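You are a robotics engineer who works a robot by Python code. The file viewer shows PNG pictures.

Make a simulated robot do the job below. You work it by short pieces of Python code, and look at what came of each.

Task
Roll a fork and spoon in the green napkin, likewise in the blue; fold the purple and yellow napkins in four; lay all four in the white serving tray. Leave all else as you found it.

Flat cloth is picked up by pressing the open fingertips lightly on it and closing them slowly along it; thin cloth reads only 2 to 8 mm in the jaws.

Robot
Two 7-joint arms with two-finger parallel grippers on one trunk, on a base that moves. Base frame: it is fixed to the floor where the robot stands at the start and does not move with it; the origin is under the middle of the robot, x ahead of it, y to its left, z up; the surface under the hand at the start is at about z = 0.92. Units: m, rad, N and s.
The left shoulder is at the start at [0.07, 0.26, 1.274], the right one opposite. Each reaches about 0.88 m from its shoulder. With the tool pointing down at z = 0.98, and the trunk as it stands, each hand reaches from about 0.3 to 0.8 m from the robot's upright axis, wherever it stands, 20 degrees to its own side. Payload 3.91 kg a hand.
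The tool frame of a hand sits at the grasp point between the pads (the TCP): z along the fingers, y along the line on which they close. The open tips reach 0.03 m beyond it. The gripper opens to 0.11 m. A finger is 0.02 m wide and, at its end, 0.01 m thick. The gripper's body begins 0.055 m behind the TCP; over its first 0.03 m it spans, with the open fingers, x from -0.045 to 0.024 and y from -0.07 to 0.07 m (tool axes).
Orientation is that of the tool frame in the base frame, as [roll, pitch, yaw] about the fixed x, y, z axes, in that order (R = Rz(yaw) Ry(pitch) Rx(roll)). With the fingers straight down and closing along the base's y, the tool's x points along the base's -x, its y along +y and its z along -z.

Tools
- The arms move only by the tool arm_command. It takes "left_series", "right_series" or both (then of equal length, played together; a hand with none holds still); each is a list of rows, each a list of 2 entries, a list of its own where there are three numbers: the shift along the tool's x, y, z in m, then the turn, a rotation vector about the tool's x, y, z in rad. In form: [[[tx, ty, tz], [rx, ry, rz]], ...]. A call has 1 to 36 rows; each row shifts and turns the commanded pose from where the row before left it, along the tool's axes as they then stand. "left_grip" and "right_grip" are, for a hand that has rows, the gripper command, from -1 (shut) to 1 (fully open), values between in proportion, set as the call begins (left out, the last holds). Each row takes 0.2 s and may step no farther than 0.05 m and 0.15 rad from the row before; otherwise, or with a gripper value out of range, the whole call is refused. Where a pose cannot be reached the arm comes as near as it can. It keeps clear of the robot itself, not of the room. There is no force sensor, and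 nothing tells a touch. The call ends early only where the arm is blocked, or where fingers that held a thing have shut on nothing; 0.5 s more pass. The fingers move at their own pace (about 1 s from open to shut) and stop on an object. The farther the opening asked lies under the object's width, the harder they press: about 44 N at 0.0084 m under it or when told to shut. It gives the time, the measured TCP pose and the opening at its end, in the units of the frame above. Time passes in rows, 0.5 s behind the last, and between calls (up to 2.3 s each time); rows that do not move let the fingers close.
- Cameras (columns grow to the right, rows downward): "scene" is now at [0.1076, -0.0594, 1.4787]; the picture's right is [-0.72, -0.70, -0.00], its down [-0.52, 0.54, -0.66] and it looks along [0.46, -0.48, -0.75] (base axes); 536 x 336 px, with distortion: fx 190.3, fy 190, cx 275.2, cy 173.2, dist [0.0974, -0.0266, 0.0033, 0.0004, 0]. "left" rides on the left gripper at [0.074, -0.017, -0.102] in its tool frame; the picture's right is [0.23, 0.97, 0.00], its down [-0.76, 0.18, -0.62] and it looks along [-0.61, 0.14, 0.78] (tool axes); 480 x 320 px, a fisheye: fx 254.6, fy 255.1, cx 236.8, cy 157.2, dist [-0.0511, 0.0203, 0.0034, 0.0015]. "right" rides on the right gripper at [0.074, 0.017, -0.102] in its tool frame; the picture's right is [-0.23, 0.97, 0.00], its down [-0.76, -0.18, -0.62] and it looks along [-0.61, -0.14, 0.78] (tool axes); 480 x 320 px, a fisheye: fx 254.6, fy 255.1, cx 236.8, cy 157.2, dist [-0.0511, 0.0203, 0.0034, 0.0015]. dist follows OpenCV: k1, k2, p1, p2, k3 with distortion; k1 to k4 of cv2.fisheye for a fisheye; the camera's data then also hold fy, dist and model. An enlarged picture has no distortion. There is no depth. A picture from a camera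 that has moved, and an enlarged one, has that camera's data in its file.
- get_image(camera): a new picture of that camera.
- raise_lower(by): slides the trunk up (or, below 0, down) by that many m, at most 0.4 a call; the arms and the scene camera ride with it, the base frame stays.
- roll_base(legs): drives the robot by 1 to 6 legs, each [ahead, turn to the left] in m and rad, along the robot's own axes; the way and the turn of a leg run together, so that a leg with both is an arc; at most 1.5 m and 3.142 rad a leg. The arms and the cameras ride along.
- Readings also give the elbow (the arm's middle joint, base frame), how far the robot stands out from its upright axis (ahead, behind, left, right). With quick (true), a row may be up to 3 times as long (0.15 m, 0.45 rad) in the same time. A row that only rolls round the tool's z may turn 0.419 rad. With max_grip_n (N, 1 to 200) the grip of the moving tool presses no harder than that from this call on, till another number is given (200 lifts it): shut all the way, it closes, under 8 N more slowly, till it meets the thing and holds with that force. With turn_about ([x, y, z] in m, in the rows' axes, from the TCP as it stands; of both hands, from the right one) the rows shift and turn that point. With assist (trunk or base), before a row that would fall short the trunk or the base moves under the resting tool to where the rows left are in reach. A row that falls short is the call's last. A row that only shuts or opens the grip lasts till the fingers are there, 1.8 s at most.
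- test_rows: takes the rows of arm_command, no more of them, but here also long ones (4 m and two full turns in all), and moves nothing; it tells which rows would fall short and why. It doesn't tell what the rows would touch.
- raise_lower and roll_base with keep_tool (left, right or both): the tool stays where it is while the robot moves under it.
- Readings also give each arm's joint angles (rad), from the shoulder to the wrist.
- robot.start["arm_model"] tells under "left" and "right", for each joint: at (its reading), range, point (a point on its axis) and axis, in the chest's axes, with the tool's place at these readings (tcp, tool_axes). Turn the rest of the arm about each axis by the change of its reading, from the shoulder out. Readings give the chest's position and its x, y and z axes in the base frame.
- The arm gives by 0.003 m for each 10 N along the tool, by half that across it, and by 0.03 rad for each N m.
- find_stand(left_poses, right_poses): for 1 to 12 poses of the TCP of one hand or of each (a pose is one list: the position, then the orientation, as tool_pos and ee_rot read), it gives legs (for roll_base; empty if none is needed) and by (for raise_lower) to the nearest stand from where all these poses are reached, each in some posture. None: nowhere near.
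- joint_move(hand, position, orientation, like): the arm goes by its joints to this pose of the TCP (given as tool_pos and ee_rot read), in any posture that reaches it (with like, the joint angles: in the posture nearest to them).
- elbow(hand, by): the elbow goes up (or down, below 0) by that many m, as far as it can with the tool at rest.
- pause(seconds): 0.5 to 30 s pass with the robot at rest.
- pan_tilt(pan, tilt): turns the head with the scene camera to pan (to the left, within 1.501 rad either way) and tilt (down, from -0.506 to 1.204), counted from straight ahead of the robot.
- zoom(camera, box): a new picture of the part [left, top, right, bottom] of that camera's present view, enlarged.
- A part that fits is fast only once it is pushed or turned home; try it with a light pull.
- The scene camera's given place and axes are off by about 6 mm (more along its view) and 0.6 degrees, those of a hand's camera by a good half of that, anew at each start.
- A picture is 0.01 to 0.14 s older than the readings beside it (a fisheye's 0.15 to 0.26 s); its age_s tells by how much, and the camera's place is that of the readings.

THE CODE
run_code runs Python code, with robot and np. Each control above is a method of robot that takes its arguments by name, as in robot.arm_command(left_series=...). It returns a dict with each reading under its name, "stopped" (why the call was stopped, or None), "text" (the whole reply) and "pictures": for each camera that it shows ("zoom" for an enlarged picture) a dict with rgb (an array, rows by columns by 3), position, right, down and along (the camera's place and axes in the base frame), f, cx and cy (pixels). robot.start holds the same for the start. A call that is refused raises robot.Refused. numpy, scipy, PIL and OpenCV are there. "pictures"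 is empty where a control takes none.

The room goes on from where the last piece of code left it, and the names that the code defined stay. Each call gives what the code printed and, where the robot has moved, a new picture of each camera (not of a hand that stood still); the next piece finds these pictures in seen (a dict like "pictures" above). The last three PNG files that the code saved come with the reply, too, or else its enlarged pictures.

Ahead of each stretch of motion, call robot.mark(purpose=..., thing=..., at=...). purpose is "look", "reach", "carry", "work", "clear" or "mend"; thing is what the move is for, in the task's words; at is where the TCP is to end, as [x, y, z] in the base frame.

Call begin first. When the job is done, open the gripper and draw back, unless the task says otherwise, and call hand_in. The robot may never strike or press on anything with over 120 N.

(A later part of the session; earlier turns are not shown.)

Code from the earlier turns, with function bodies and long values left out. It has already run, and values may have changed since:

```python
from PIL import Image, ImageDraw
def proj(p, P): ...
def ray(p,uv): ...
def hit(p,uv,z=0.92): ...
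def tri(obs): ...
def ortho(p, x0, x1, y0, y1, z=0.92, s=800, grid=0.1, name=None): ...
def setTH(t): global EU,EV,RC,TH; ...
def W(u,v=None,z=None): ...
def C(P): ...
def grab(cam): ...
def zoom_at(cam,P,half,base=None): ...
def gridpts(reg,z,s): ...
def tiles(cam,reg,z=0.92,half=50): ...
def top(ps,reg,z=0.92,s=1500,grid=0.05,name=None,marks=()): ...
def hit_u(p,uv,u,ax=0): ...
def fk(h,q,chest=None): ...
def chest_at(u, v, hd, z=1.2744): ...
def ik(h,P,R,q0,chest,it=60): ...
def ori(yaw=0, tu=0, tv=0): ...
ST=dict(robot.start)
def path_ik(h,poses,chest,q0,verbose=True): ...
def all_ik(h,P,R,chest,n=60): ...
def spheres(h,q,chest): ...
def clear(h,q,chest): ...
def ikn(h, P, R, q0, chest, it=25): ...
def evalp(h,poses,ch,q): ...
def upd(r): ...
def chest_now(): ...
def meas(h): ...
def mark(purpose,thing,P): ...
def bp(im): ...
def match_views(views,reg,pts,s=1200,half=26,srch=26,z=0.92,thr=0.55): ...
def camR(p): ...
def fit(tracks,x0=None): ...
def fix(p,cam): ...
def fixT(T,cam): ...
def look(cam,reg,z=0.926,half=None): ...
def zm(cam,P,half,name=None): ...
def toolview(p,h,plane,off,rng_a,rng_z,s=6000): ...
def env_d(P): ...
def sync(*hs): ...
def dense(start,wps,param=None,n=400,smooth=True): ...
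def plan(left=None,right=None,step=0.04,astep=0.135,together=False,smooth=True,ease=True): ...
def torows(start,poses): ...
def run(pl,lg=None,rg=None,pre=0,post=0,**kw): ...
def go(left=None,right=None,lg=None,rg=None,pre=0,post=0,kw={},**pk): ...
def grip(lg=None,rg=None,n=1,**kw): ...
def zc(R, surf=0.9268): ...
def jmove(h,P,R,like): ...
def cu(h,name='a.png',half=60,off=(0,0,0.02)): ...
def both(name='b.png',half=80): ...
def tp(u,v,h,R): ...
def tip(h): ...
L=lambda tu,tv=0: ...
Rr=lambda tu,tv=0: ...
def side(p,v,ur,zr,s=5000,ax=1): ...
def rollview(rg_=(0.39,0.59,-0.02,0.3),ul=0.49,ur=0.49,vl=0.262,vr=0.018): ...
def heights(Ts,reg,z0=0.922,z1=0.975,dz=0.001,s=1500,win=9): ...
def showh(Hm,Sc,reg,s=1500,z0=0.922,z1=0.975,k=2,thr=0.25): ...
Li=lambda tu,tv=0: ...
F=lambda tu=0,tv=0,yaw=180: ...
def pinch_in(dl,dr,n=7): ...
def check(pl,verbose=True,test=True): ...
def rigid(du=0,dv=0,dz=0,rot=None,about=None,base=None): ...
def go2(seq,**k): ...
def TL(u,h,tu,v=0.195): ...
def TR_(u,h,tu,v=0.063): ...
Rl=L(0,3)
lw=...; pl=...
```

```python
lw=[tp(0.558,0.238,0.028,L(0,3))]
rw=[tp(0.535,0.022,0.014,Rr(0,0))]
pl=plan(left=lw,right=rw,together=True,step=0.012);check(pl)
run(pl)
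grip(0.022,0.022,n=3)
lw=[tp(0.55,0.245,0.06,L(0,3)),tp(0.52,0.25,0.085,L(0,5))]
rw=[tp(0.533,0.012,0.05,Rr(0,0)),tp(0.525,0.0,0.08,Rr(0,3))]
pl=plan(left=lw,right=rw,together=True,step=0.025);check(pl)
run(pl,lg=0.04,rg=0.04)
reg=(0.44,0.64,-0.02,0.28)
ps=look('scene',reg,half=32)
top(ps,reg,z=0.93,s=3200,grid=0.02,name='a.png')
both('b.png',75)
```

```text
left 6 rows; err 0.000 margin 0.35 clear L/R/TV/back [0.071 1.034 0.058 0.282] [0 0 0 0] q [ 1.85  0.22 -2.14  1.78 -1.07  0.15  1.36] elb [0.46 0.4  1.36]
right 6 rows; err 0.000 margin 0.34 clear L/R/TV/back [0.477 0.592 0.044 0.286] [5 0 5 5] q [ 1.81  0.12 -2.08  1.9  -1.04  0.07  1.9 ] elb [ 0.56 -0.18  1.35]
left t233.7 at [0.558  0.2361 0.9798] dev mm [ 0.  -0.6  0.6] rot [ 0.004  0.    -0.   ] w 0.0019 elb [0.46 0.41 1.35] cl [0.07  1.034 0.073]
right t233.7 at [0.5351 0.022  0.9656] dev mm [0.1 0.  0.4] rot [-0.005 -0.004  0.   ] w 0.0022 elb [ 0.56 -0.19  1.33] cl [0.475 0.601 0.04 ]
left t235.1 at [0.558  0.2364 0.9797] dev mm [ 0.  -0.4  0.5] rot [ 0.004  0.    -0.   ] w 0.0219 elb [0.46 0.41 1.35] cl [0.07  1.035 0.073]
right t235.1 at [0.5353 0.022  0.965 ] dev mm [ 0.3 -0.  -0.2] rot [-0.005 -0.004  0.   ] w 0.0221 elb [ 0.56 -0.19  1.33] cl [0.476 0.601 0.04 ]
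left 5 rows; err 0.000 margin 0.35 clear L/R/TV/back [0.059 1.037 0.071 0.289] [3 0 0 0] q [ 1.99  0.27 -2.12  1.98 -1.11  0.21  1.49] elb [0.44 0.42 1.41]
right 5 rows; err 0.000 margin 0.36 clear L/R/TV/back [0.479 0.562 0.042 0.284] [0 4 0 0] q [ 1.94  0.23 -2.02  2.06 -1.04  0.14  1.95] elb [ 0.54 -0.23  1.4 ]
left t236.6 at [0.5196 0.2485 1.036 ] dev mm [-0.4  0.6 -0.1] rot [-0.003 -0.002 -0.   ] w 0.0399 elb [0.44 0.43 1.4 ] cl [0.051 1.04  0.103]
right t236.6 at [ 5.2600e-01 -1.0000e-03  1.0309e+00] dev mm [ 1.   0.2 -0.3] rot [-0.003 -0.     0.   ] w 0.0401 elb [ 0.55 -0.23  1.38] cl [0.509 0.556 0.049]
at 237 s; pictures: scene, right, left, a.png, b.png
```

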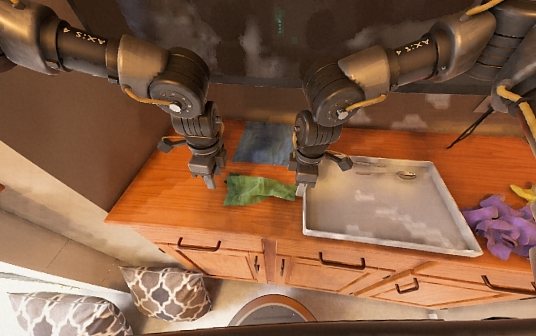

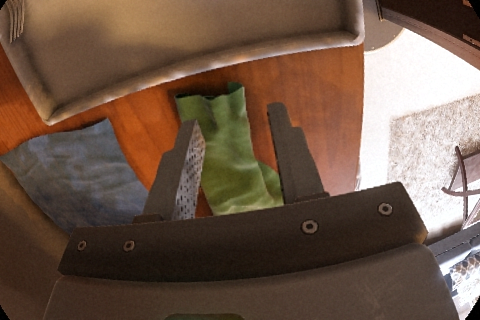

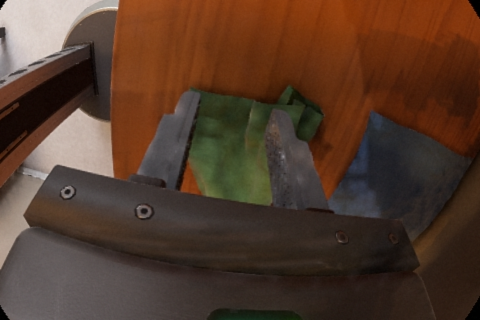

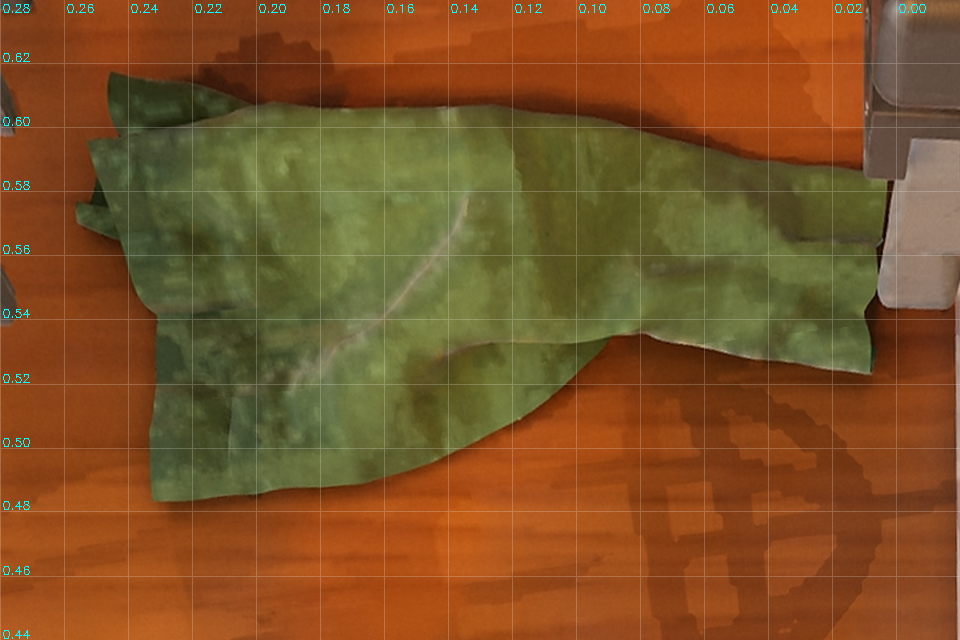

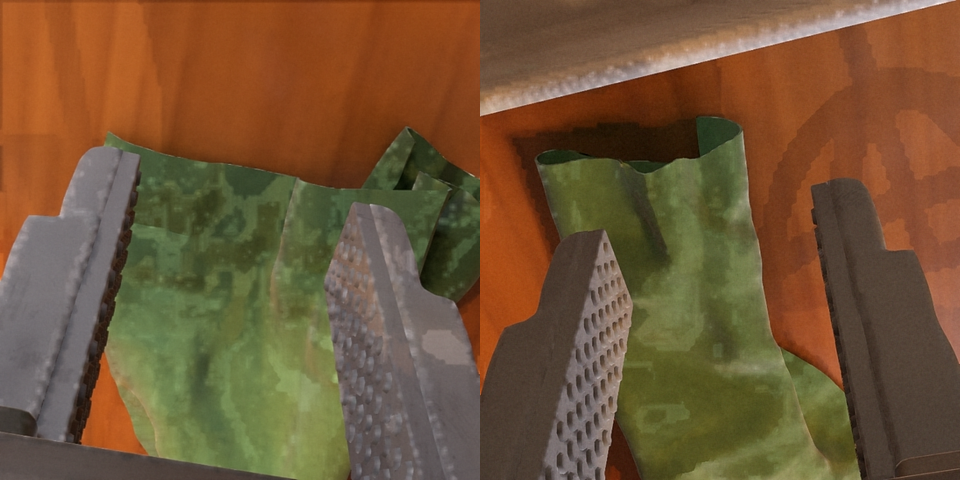

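```python
pr=zm('right',(0.545,0.015,0.935),35,'a.png')
psn=zm('scene',(0.545,0.03,0.935),28,'b.png')
reg=(0.50,0.61,-0.01,0.10)
Image.fromarray(np.hstack([top([p],reg,z=0.93,s=4500,grid=0.01) for p in (psn,pr)])).save('c.png')
print(C(pr['position']))
```

```text
[ 0.50697197 -0.08198469  1.13002431]
at 237 s; pictures: a.png, b.png, c.png
```

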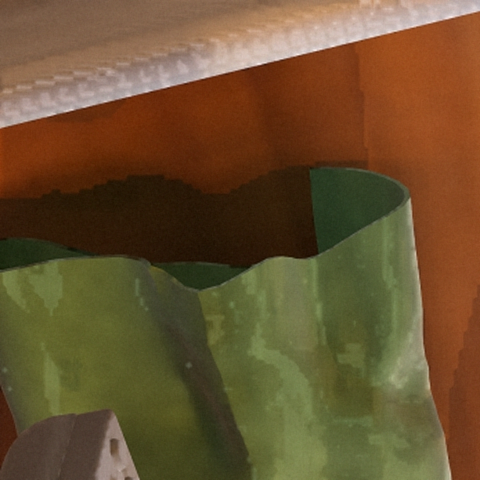

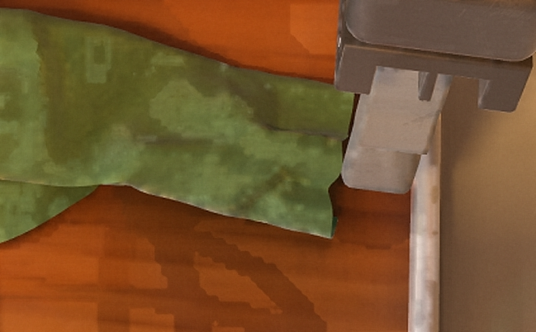

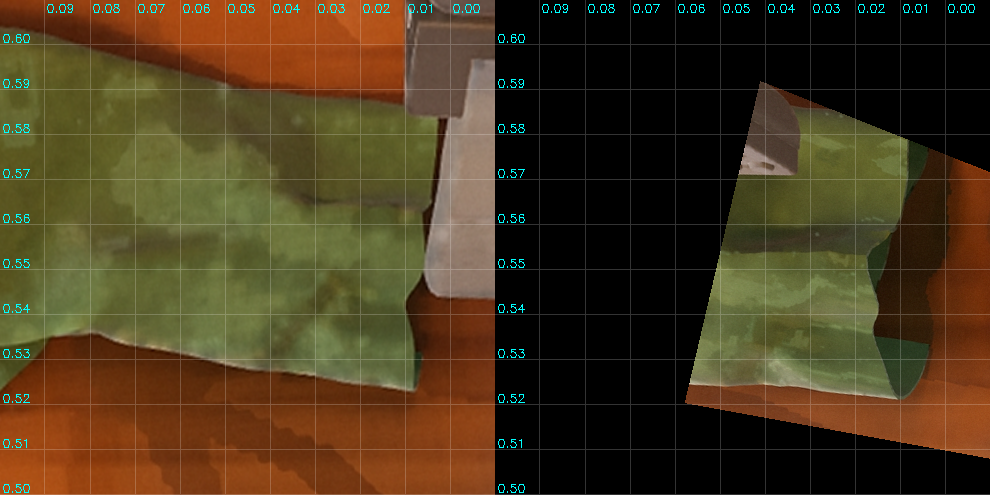

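```python
Rl=L(0,0);R_r=Rr(0,0)
lw=[tp(0.4995,0.222,0.03,Rl),tp(0.4995,0.222,-0.002,Rl)]
rw=[tp(0.521,0.014,0.04,R_r),tp(0.521,0.014,0.002,R_r)]
pl=plan(left=lw,right=rw,step=0.016);check(pl)
mark('mend','green napkin',lw[-1][0])
run(pl,lg=0.028,rg=0.02)
both('a.png',60)
```

```text
left 8 rows; err 0.000 margin 0.33 clear L/R/TV/back [0.057 1.032 0.105 0.329] [0 3 0 0] q [ 1.78  0.26 -2.13  1.99 -1.03 -0.01  1.51] elb [0.46 0.42 1.34]
right 8 rows; err 0.000 margin 0.36 clear L/R/TV/back [0.485 0.563 0.042 0.284] [4 0 7 7] q [ 1.78  0.12 -2.1   1.95 -1.03  0.02  1.93] elb [ 0.56 -0.18  1.34]
left t238.7 at [0.4994 0.2217 0.9513] dev mm [-0.1 -0.3  2.1] rot [ 0.005 -0.004 -0.   ] w 0.0282 elb [0.46 0.42 1.33] cl [0.055 1.033 0.125]
right t238.7 at [0.5212 0.0132 0.9536] dev mm [ 0.2 -0.8  0.4] rot [-0.005  0.006  0.   ] w 0.0201 elb [ 0.56 -0.19  1.32] cl [0.485 0.596 0.039]
at 239 s; pictures: scene, right, left, a.png
```

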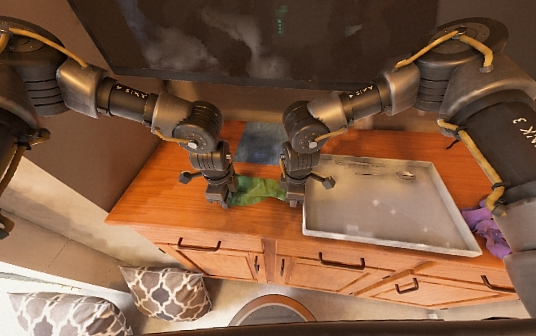

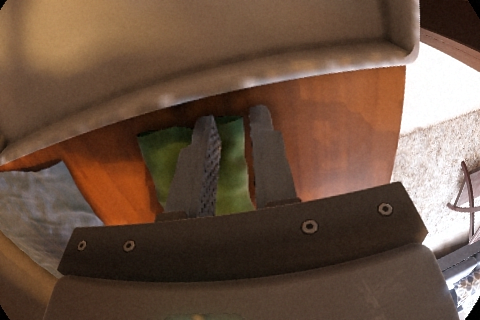

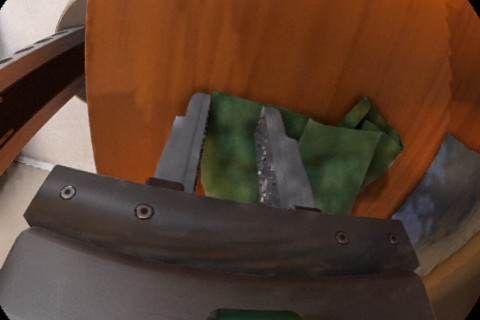

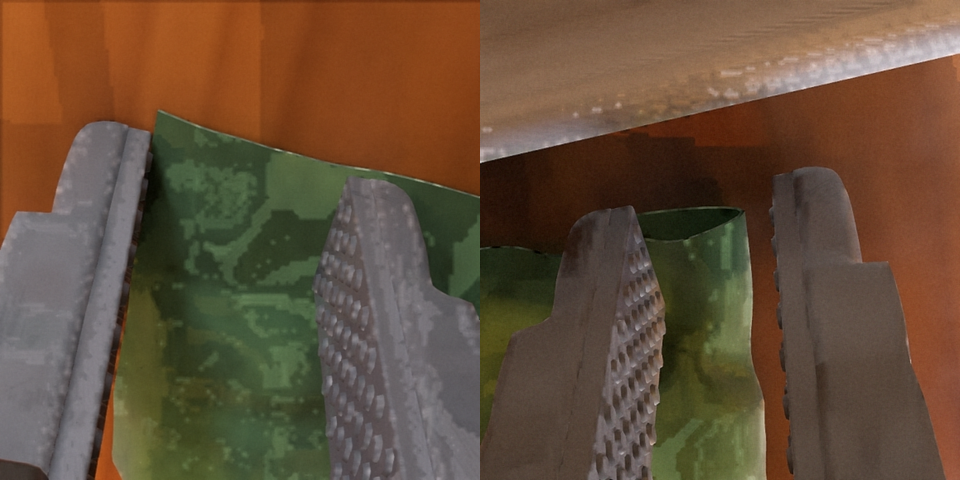

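```python
pinch_in([0,0,0],[0,0,0])
if min(ST['left_width'],ST['right_width'])>0.0008:
    lw=[tp(0.49,0.228,0.02,Rl),tp(0.44,0.236,0.03,Rl)]
    rw=[tp(0.51,0.014,0.02,R_r),tp(0.45,0.013,0.03,R_r)]
    pl=plan(left=lw,right=rw,together=True,step=0.014);check(pl)
    run(pl,max_grip_n=20)
both('a.png',110)
zm('scene',(0.52,0.13,0.94),48,'b.png')
```

```text
left t242.3 at [0.4991 0.2216 0.9514] dev mm [-0.4 -0.4  2.2] rot [-0.    -0.006 -0.002] w 0.0067 elb [0.46 0.42 1.33] cl [0.054 1.033 0.126]
right t242.3 at [0.521  0.0136 0.9534] dev mm [ 0.  -0.4  0.2] rot [-0.004  0.004  0.   ] w 0.0019 elb [ 0.56 -0.19  1.32] cl [0.485 0.596 0.039]
left 8 rows; err 0.000 margin 0.26 clear L/R/TV/back [0.038 1.036 0.126 0.348] [6 0 0 0] q [ 1.86  0.32 -2.11  2.25 -1.06 -0.05  1.69] elb [0.44 0.44 1.36]
right 8 rows; err 0.000 margin 0.32 clear L/R/TV/back [0.485 0.598 0.04  0.282] [1 0 0 0] q [ 1.85  0.06 -2.04  2.2  -1.04 -0.03  2.21] elb [ 0.55 -0.16  1.37]
left t244.4 at [0.4398 0.2359 0.9811] dev mm [-0.2 -0.1 -0.1] rot [-0.002  0.002 -0.002] w 0.0019 elb [0.44 0.44 1.35] cl [0.031 1.048 0.157]
right t244.4 at [0.4506 0.013  0.9815] dev mm [0.6 0.  0.3] rot [-0.005  0.004  0.   ] w 0.0016 elb [ 0.56 -0.17  1.34] cl [0.485 0.609 0.044]
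at 244 s; pictures: scene, right, left, a.png, b.png
```

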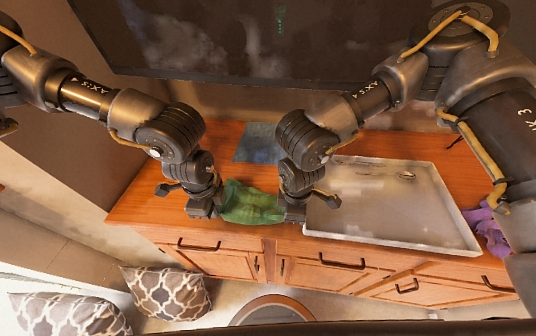

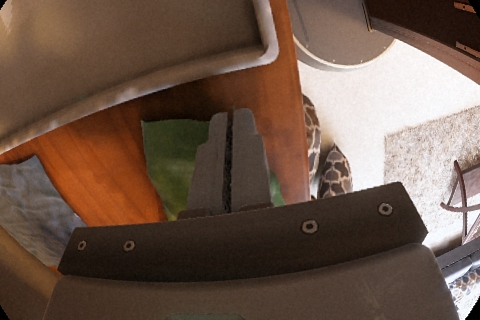

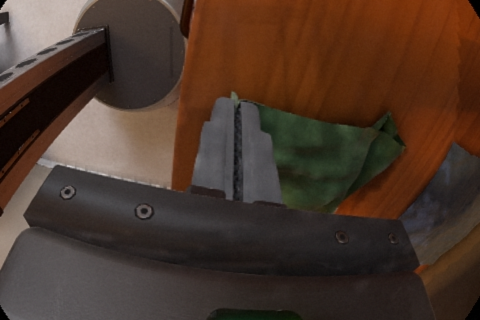

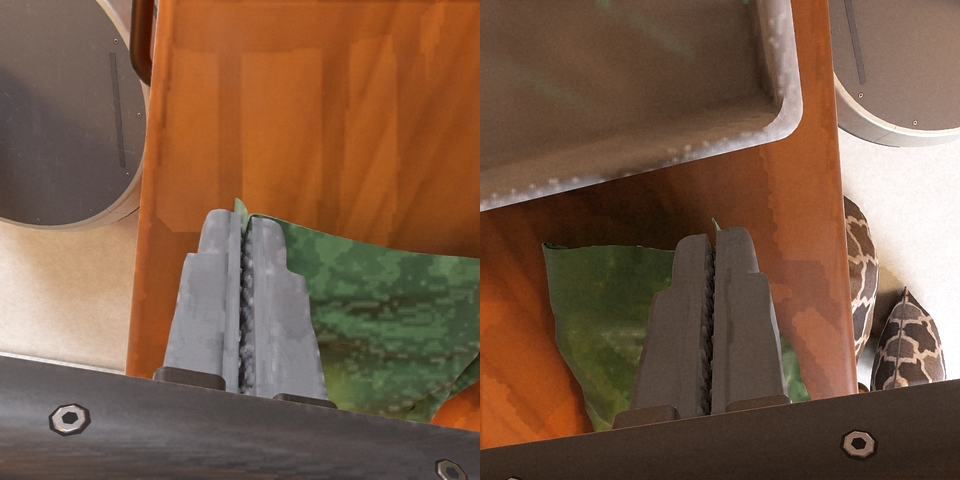

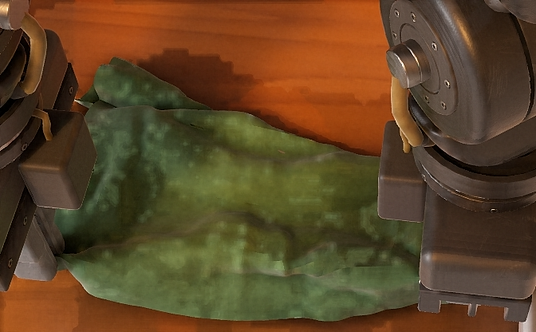

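```python
lw=[tp(0.50,0.232,0.085,L(0,0)),tp(0.585,0.23,0.105,L(14,0)),tp(0.66,0.23,0.07,L(30,0)),tp(0.70,0.232,0.016,L(36,0))]
rw=[tp(0.485,0.013,0.06,Rr(0,0)),tp(0.55,0.013,0.07,Rr(10,0)),tp(0.615,0.013,0.045,Rr(22,0)),tp(0.655,0.013,0.014,Rr(28,0))]
pl=plan(left=lw,right=rw,together=True,step=0.022);check(pl)
mark('mend','green napkin',lw[-1][0])
run(pl)
zm('scene',(0.58,0.13,0.93),55,'b.png')
both('a.png',140)
```

```text
left 16 rows; err 0.000 margin 0.27 clear L/R/TV/back [0.034 1.042 0.063 0.21 ] [ 0 11 15 15] q [ 1.66  0.29 -2.06  1.67 -0.86 -0.54  1.15] elb [0.46 0.43 1.29]
right 16 rows; err 0.000 margin 0.32 clear L/R/TV/back [0.48  0.604 0.043 0.241] [15  4 15 15] q [ 1.78  0.09 -2.17  1.81 -1.1  -0.4   1.86] elb [ 0.56 -0.17  1.34]
left t248.1 at [0.6854 0.2329 0.9625] dev mm [-0.5  0.9 -0.1] rot [ 0.002 -0.    -0.002] w 0.0019 elb [0.46 0.42 1.31] cl [0.057 1.045 0.066]
right t248.1 at [0.6441 0.0121 0.9619] dev mm [ 0.4 -0.9 -0.5] rot [-0.004  0.003 -0.006] w 0.0018 elb [ 0.56 -0.18  1.33] cl [0.48  0.607 0.042]
at 248 s; pictures: scene, right, left, b.png, a.png
```

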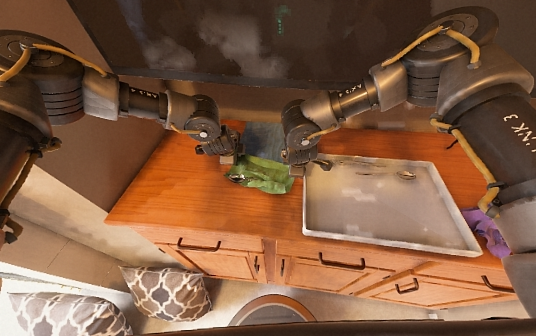

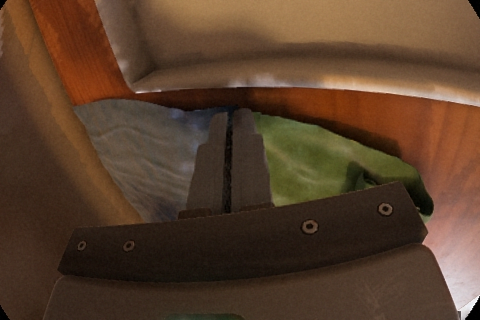

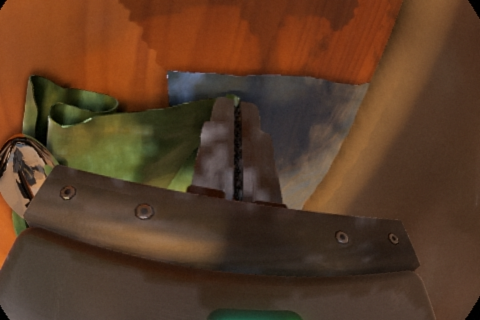

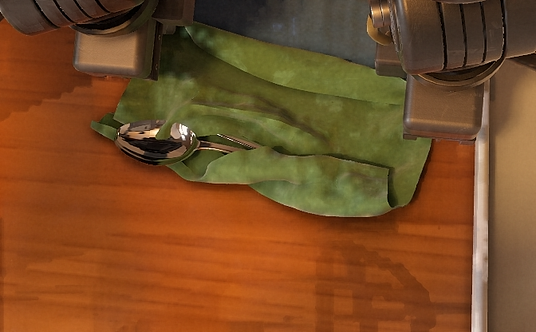

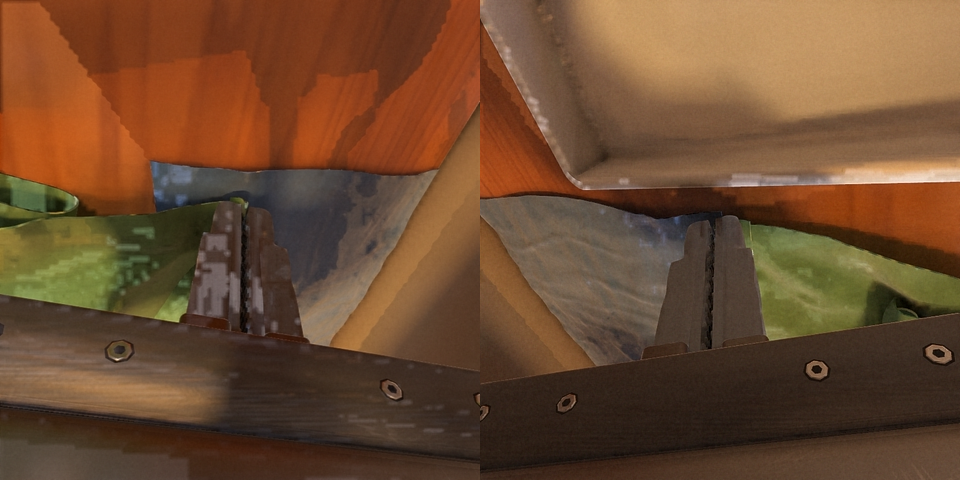

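```python
grip(0.022,0.022,n=3)
lw=[tp(0.675,0.24,0.055,L(30,0)),tp(0.585,0.262,0.085,L(0,8))]
rw=[tp(0.635,0.013,0.05,Rr(22,0)),tp(0.555,0.02,0.085,Rr(0,0))]
pl=plan(left=lw,right=rw,together=True,step=0.03);check(pl)
run(pl,lg=0.05,rg=0.05)
reg=(0.48,0.73,-0.02,0.29)
ps=look('scene',reg,half=32)
top(ps,reg,z=0.93,s=3200,grid=0.02,name='a.png')
both('b.png',75)
```

```text
left t249.3 at [0.6854 0.233  0.9624] dev mm [-0.5  1.  -0.2] rot [ 0.002 -0.    -0.003] w 0.0219 elb [0.46 0.42 1.31] cl [0.057 1.045 0.066]
right t249.3 at [0.6444 0.0123 0.9618] dev mm [ 0.6 -0.7 -0.6] rot [-0.004  0.003 -0.006] w 0.0218 elb [ 0.56 -0.18  1.33] cl [0.48  0.607 0.042]
left 7 rows; err 0.000 margin 0.28 clear L/R/TV/back [0.042 1.031 0.037 0.213] [1 6 6 0] q [ 1.95  0.19 -2.14  1.68 -1.19  0.28  1.27] elb [0.45 0.39 1.4 ]
right 7 rows; err 0.000 margin 0.33 clear L/R/TV/back [0.479 0.593 0.043 0.242] [6 5 0 0] q [ 1.95  0.15 -2.04  1.89 -1.07  0.24  1.86] elb [ 0.54 -0.2   1.4 ]
left t251.2 at [0.5845 0.2586 1.0371] dev mm [-0.5 -0.1  1.1] rot [-0.002 -0.     0.004] w 0.0499 elb [0.45 0.4  1.39] cl [0.079 1.031 0.038]
right t251.2 at [0.5558 0.0203 1.0364] dev mm [0.8 0.3 0.2] rot [-0.004 -0.    -0.002] w 0.0498 elb [ 0.55 -0.2   1.38] cl [0.478 0.587 0.05 ]
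at 251 s; pictures: scene, right, left, a.png, b.png
```

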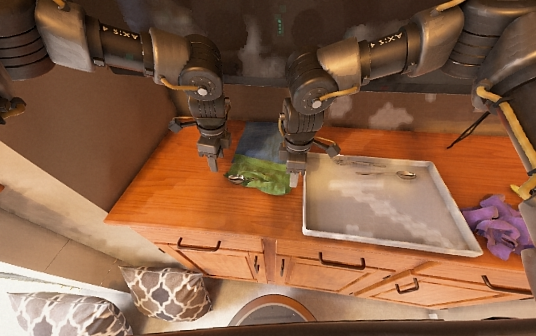

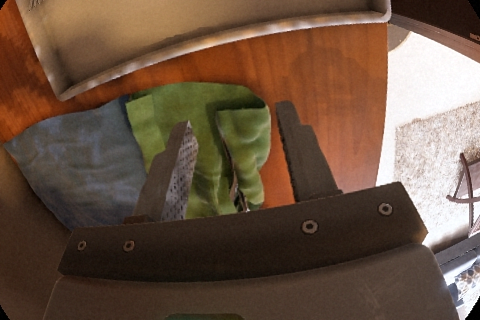

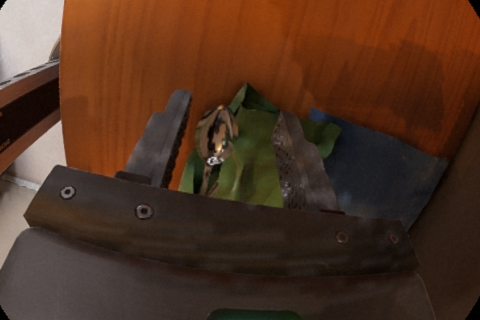

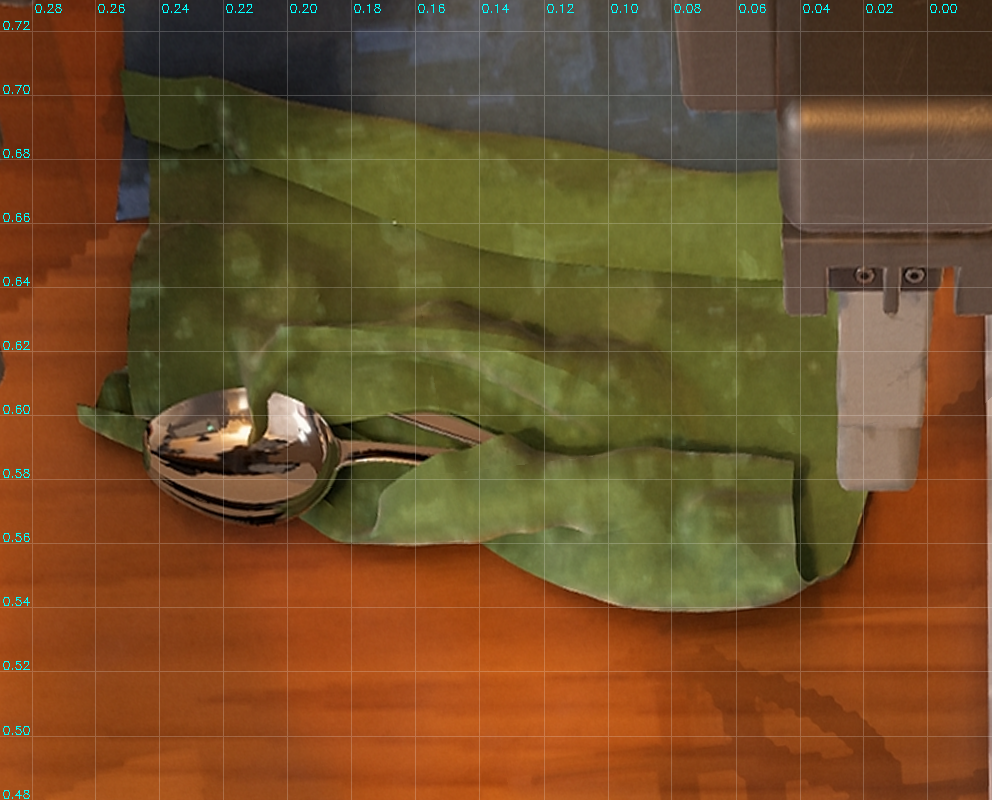

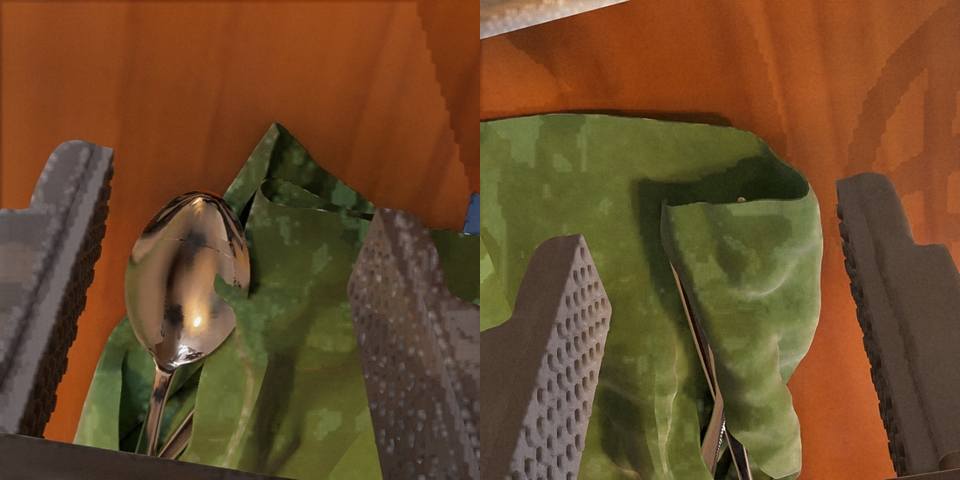

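```python
pa=zm('left',(0.595,0.215,0.935),42,'a.png')
pb=zm('right',(0.57,0.07,0.935),42,'b.png')
pc=zm('scene',(0.59,0.20,0.935),28,'c.png')
```

```text
at 251 s; pictures: a.png, b.png, c.png
```

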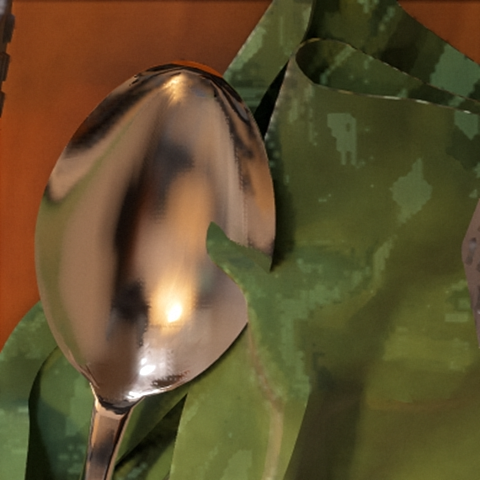

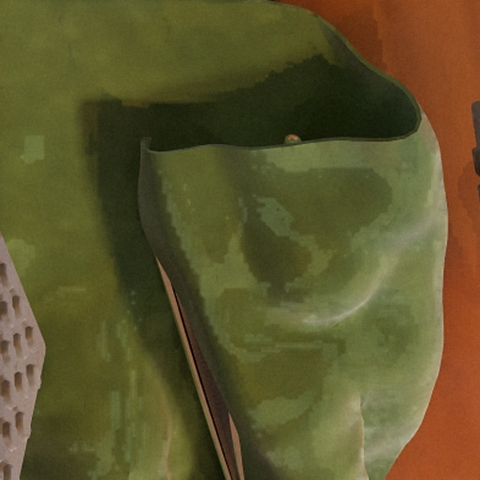

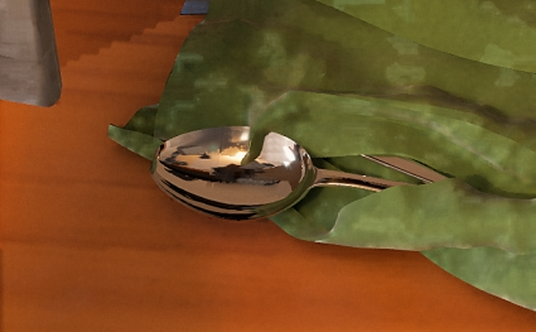

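```python
psn=zm('scene',(0.57,0.08,0.935),28,None)
pb2=zm('right',(0.575,0.09,0.935),60,None)
reg=(0.52,0.62,0.01,0.16)
Image.fromarray(np.vstack([top([p],reg,z=0.935,s=6000,grid=0.01) for p in (psn,pb2)])).save('c.png')
print(C(pb2['position']))
```

```text
[ 0.53667685 -0.0553269   1.13961666]
at 251 s; pictures: c.png
```

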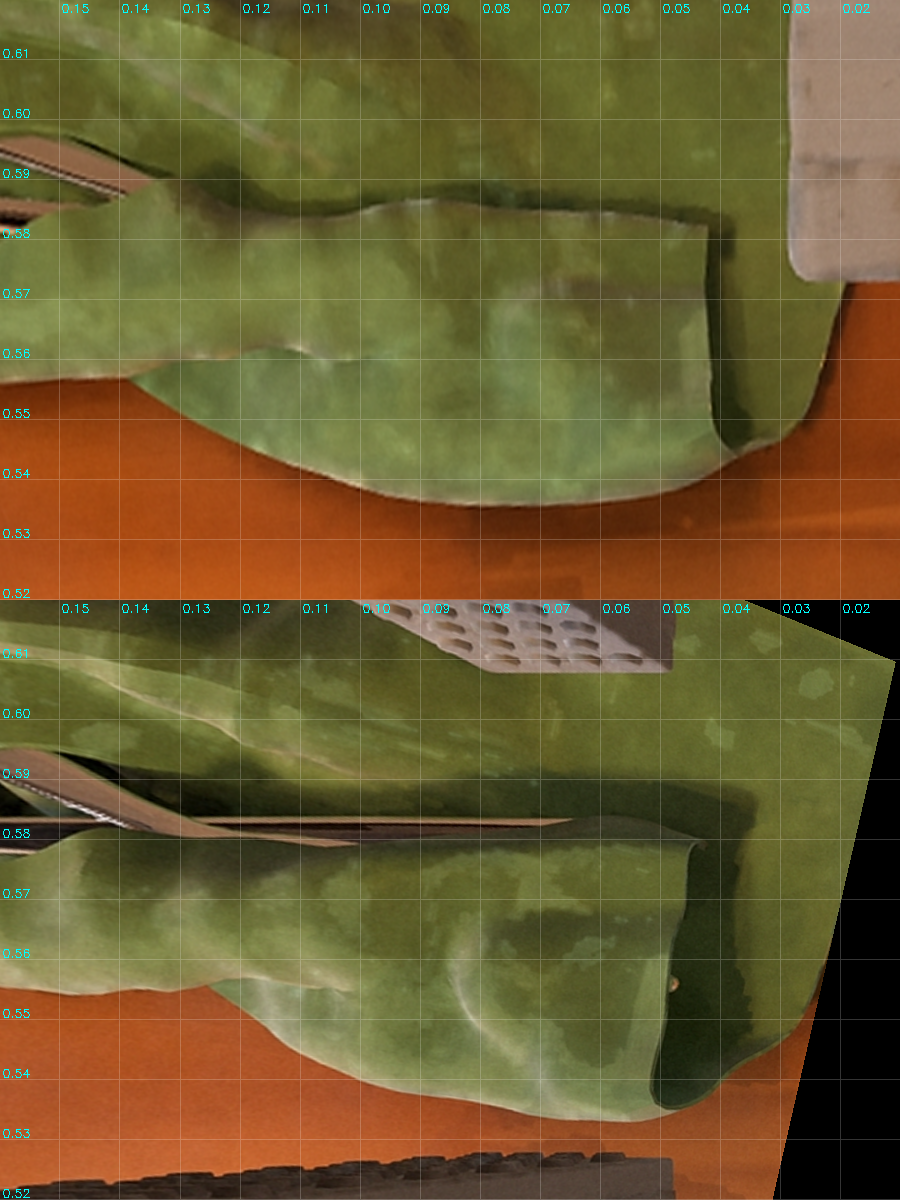

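```python
R_r=Rr(0,0)
rw=[tp(0.578,0.044,0.04,R_r),tp(0.578,0.044,0.006,R_r)]
pl=plan(right=rw,step=0.016);check(pl)
mark('mend','green napkin',rw[-1][0])
run(pl,rg=0.024)
cu('right','a.png',60)
```

```text
right 7 rows; err 0.000 margin 0.33 clear L/R/TV/back [0.455 0.593 0.044 0.268] [4 0 6 4] q [ 1.78  0.07 -2.1   1.68 -1.03  0.15  1.76] elb [ 0.56 -0.16  1.34]
right t253.0 at [0.5789 0.0439 0.9565] dev mm [ 0.9 -0.1 -0.7] rot [-0.007  0.004  0.   ] w 0.0256 elb [ 0.56 -0.17  1.32] cl [0.454 0.611 0.041]
at 253 s; pictures: scene, right, a.png
```

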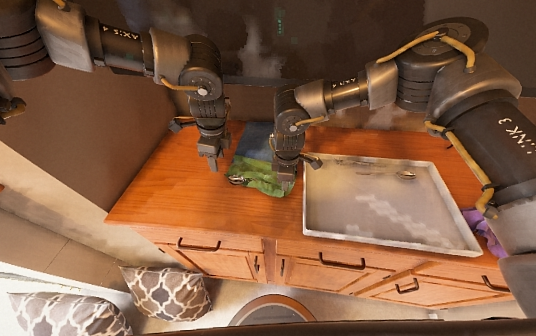

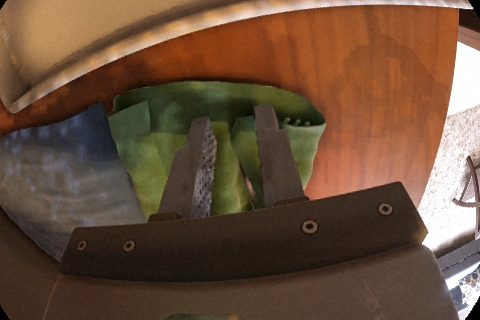

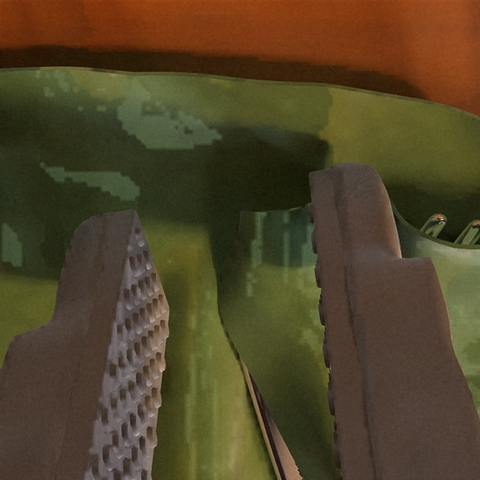

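```python
go(right=[tp(0.579,0.045,0.002,R_r)],step=0.004)
pinch_in(None,[0.0,0,-0.0005])
if ST['right_width']>0.0008:
    rw=[tp(0.565,0.042,0.035,R_r),tp(0.53,0.035,0.04,R_r),tp(0.495,0.03,0.025,R_r)]
    pl=plan(right=rw,step=0.014);check(pl)
    run(pl,max_grip_n=20)
cu('right','a.png',130)
zm('scene',(0.57,0.13,0.93),48,'b.png')
```

```text
right t254.2 at [0.5796 0.0451 0.9527] dev mm [ 0.6  0.1 -0.5] rot [-0.005  0.006 -0.002] w 0.0226 elb [ 0.56 -0.17  1.32] cl [0.453 0.611 0.041]
right t257.2 at [0.5795 0.0452 0.9532] dev mm [0.5 0.2 0.5] rot [-0.004  0.     0.   ] w 0.0051 elb [ 0.56 -0.17  1.32] cl [0.453 0.612 0.041]
right 10 rows; err 0.000 margin 0.36 clear L/R/TV/back [0.454 0.609 0.042 0.268] [0 5 0 0] q [ 1.83  0.07 -2.06  2.02 -1.04  0.05  2.05] elb [ 0.55 -0.17  1.36]
right t259.7 at [0.4954 0.0294 0.9758] dev mm [ 0.4 -0.6 -0.4] rot [-0.004  0.004  0.   ] w 0.0029 elb [ 0.56 -0.18  1.34] cl [0.469 0.607 0.042]
at 260 s; pictures: scene, right, a.png, b.png
```

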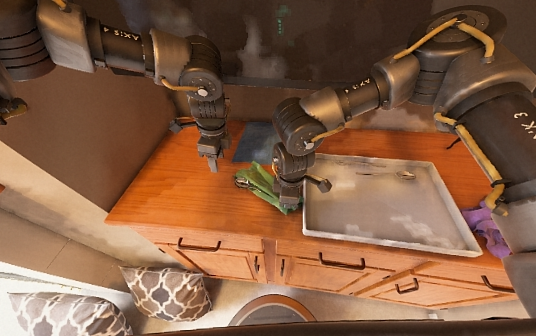

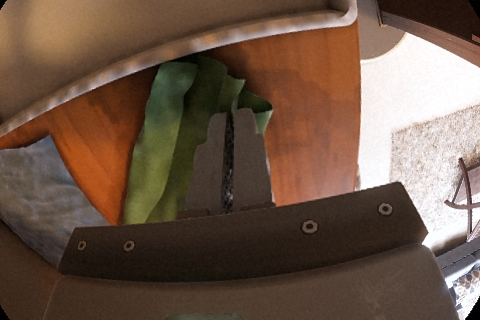

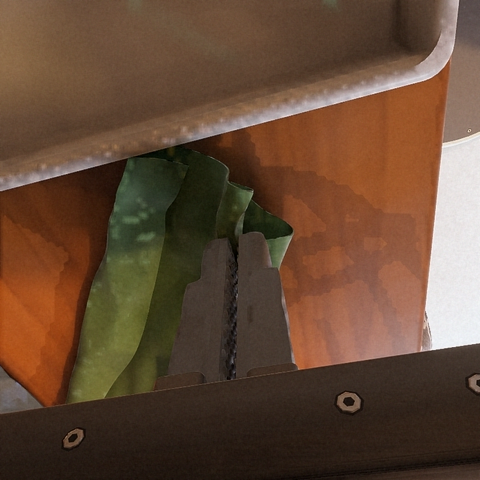

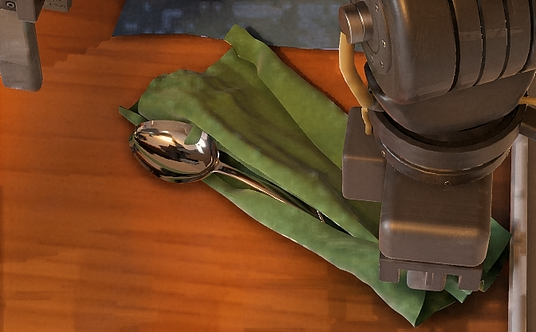

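```python
rw=[tp(0.52,0.05,0.02,R_r),tp(0.545,0.056,0.008,R_r)]
pl=plan(right=rw,step=0.014);check(pl)
run(pl)
grip(None,0.02,n=3)
rw=[tp(0.548,0.05,0.05,R_r),tp(0.575,0.015,0.085,Rr(5,0))]
pl=plan(right=rw,step=0.025);check(pl)
run(pl,rg=0.04)
reg=(0.46,0.73,-0.03,0.29)
ps=look('scene',reg,half=32)
top(ps,reg,z=0.93,s=3200,grid=0.02,name='a.png')
both('b.png',100)
```

```text
right 6 rows; err 0.000 margin 0.34 clear L/R/TV/back [0.443 0.61  0.044 0.286] [5 0 0 0] q [ 1.78  0.03 -2.07  1.77 -1.05  0.11  1.86] elb [ 0.55 -0.15  1.34]
right t261.3 at [0.5455 0.0555 0.959 ] dev mm [ 0.5 -0.5 -0.2] rot [-0.004  0.006  0.   ] w 0.0029 elb [ 0.56 -0.16  1.32] cl [0.443 0.616 0.042]
right t262.3 at [0.5457 0.0556 0.9584] dev mm [ 0.7 -0.4 -0.8] rot [-0.004  0.006  0.   ] w 0.0199 elb [ 0.56 -0.16  1.32] cl [0.443 0.617 0.043]
right 5 rows; err 0.000 margin 0.36 clear L/R/TV/back [0.444 0.592 0.046 0.28 ] [0 4 0 4] q [ 1.97  0.15 -2.06  1.89 -1.07  0.16  1.86] elb [ 0.54 -0.2   1.41]
right t263.9 at [0.5741 0.0148 1.0358] dev mm [ 1.2 -0.2 -0.3] rot [-0.002  0.002  0.   ] w 0.0399 elb [ 0.55 -0.21  1.38] cl [0.484 0.583 0.05 ]
at 264 s; pictures: scene, right, a.png, b.png
```

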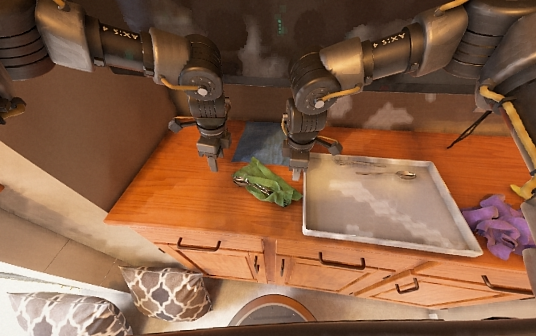

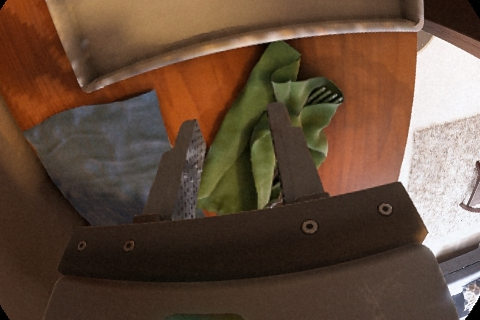

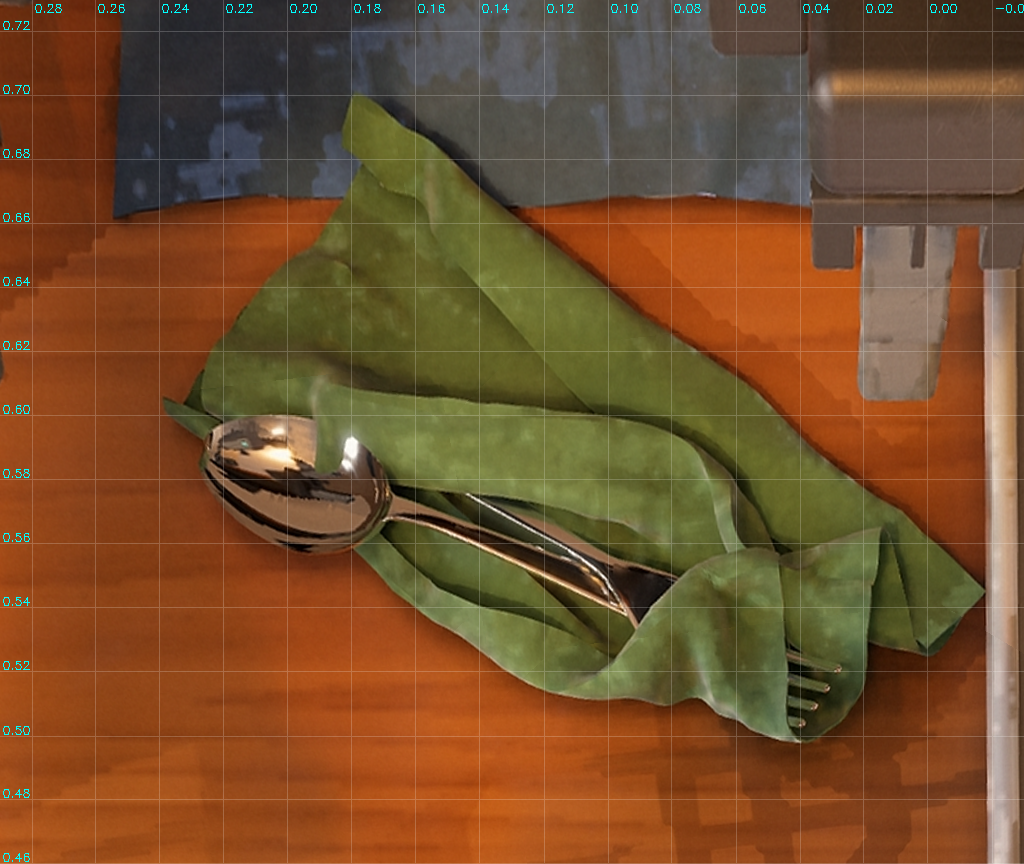

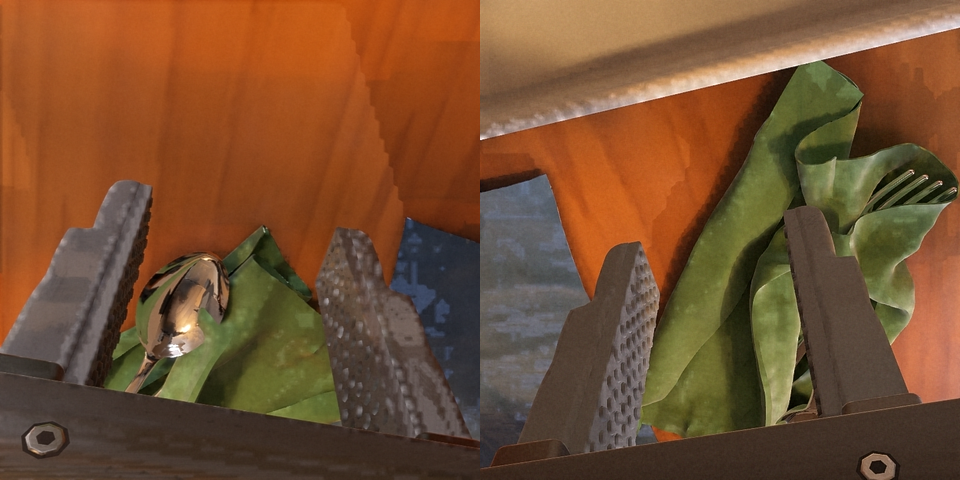

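```python
Rl=ori(238,26,0);R_r=Rr(0,0)
lw=[tp(0.64,0.215,0.075,ori(255,14,4)),tp(0.678,0.172,0.04,Rl)]
rw=[tp(0.548,0.005,0.06,R_r),tp(0.544,0.004,0.038,R_r)]
pl=plan(left=lw,right=rw,step=0.025);check(pl)
mark('mend','green napkin',lw[-1][0])
run(pl,lg=0.04,rg=0.046)
pa=zm('left',(0.68,0.17,0.93),45,'a.png')
pb=zm('right',(0.545,0.0,0.93),55,'b.png')
pc=zm('scene',(0.68,0.17,0.93),28,'c.png')
```

```text
left 7 rows; err 0.000 margin 0.29 clear L/R/TV/back [0.087 0.976 0.034 0.224] [0 6 2 6] q [ 1.8   0.1  -2.12  1.62 -0.94 -0.24  0.8 ] elb [0.47 0.36 1.34]
right 7 rows; err 0.000 margin 0.32 clear L/R/TV/back [0.486 0.583 0.047 0.283] [0 3 6 0] q [ 1.87  0.17 -2.09  1.93 -1.04  0.12  1.88] elb [ 0.55 -0.2   1.37]
left t266.4 at [0.6675 0.1727 0.9888] dev mm [-0.   0.7  0. ] rot [ 0.     0.002 -0.003] w 0.0405 elb [0.47 0.36 1.35] cl [0.121 0.977 0.054]
right t266.4 at [0.5451 0.0036 0.9884] dev mm [ 1.1 -0.4 -0.8] rot [-0.002  0.004  0.   ] w 0.0459 elb [ 0.56 -0.21  1.35] cl [0.495 0.577 0.042]
at 266 s; pictures: scene, right, left, a.png, b.png, c.png
```

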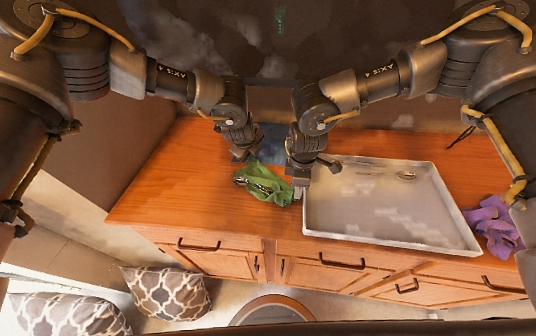

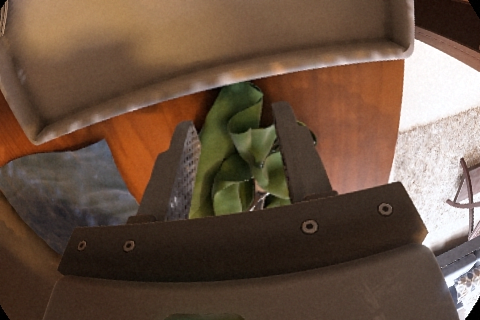

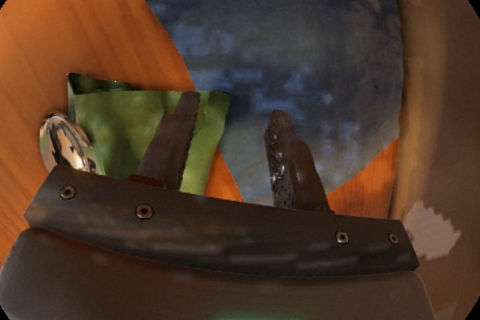

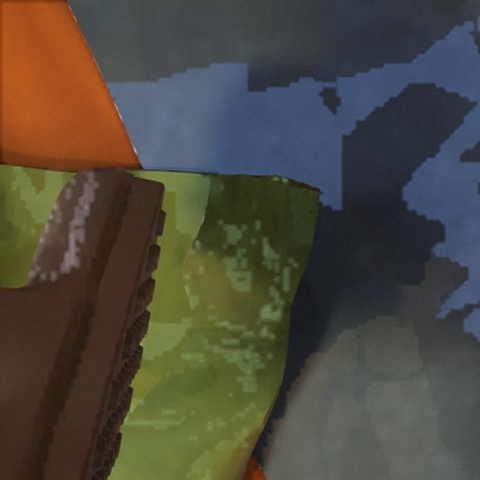

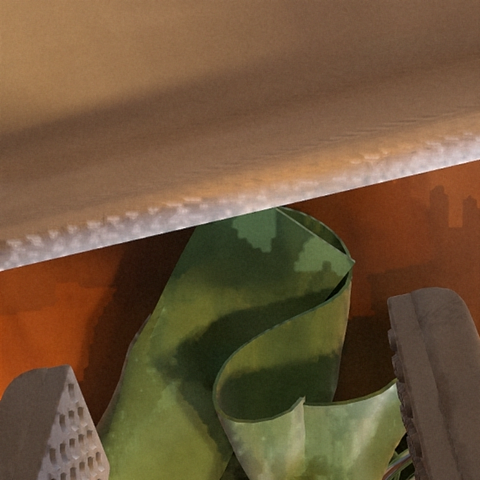

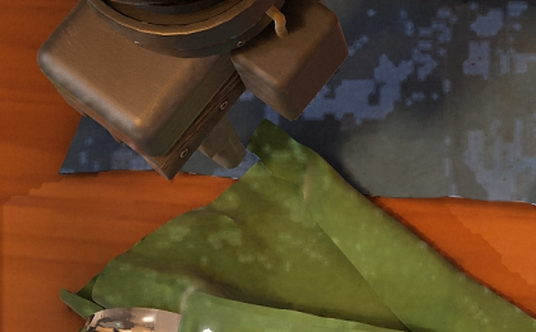

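```python
def T(*a):
    r=tri(list(a))
    return r
for nm,a,b in(('fold end',(319,190),(265,119)),('corner',(210,176),(246,148)),('blue-green cross',(258,466),(375,197))):
    r=tri([(pa,a),(pc,b)])
    print(nm,r if not isinstance(r,tuple) else (np.round(C(r[0]),4),r[1:]))
reg=(0.63,0.72,0.11,0.21)
Image.fromarray(np.hstack([top([p],reg,z=0.93,s=5000,grid=0.01) for p in (pc,pa)])).save('c.png')
```

```text
fold end (array([0.6914, 0.1752, 0.9398]), ([array([2.3, 0.8]), array([-0.5,  0.6])],))
corner (array([0.6799, 0.1815, 0.9341]), ([array([4. , 1.7]), array([-1. ,  0.9])],))
blue-green cross (array([0.6713, 0.1288, 0.9206]), ([array([6. , 1.9]), array([-1.7,  2. ])],))
at 266 s; pictures: c.png
```

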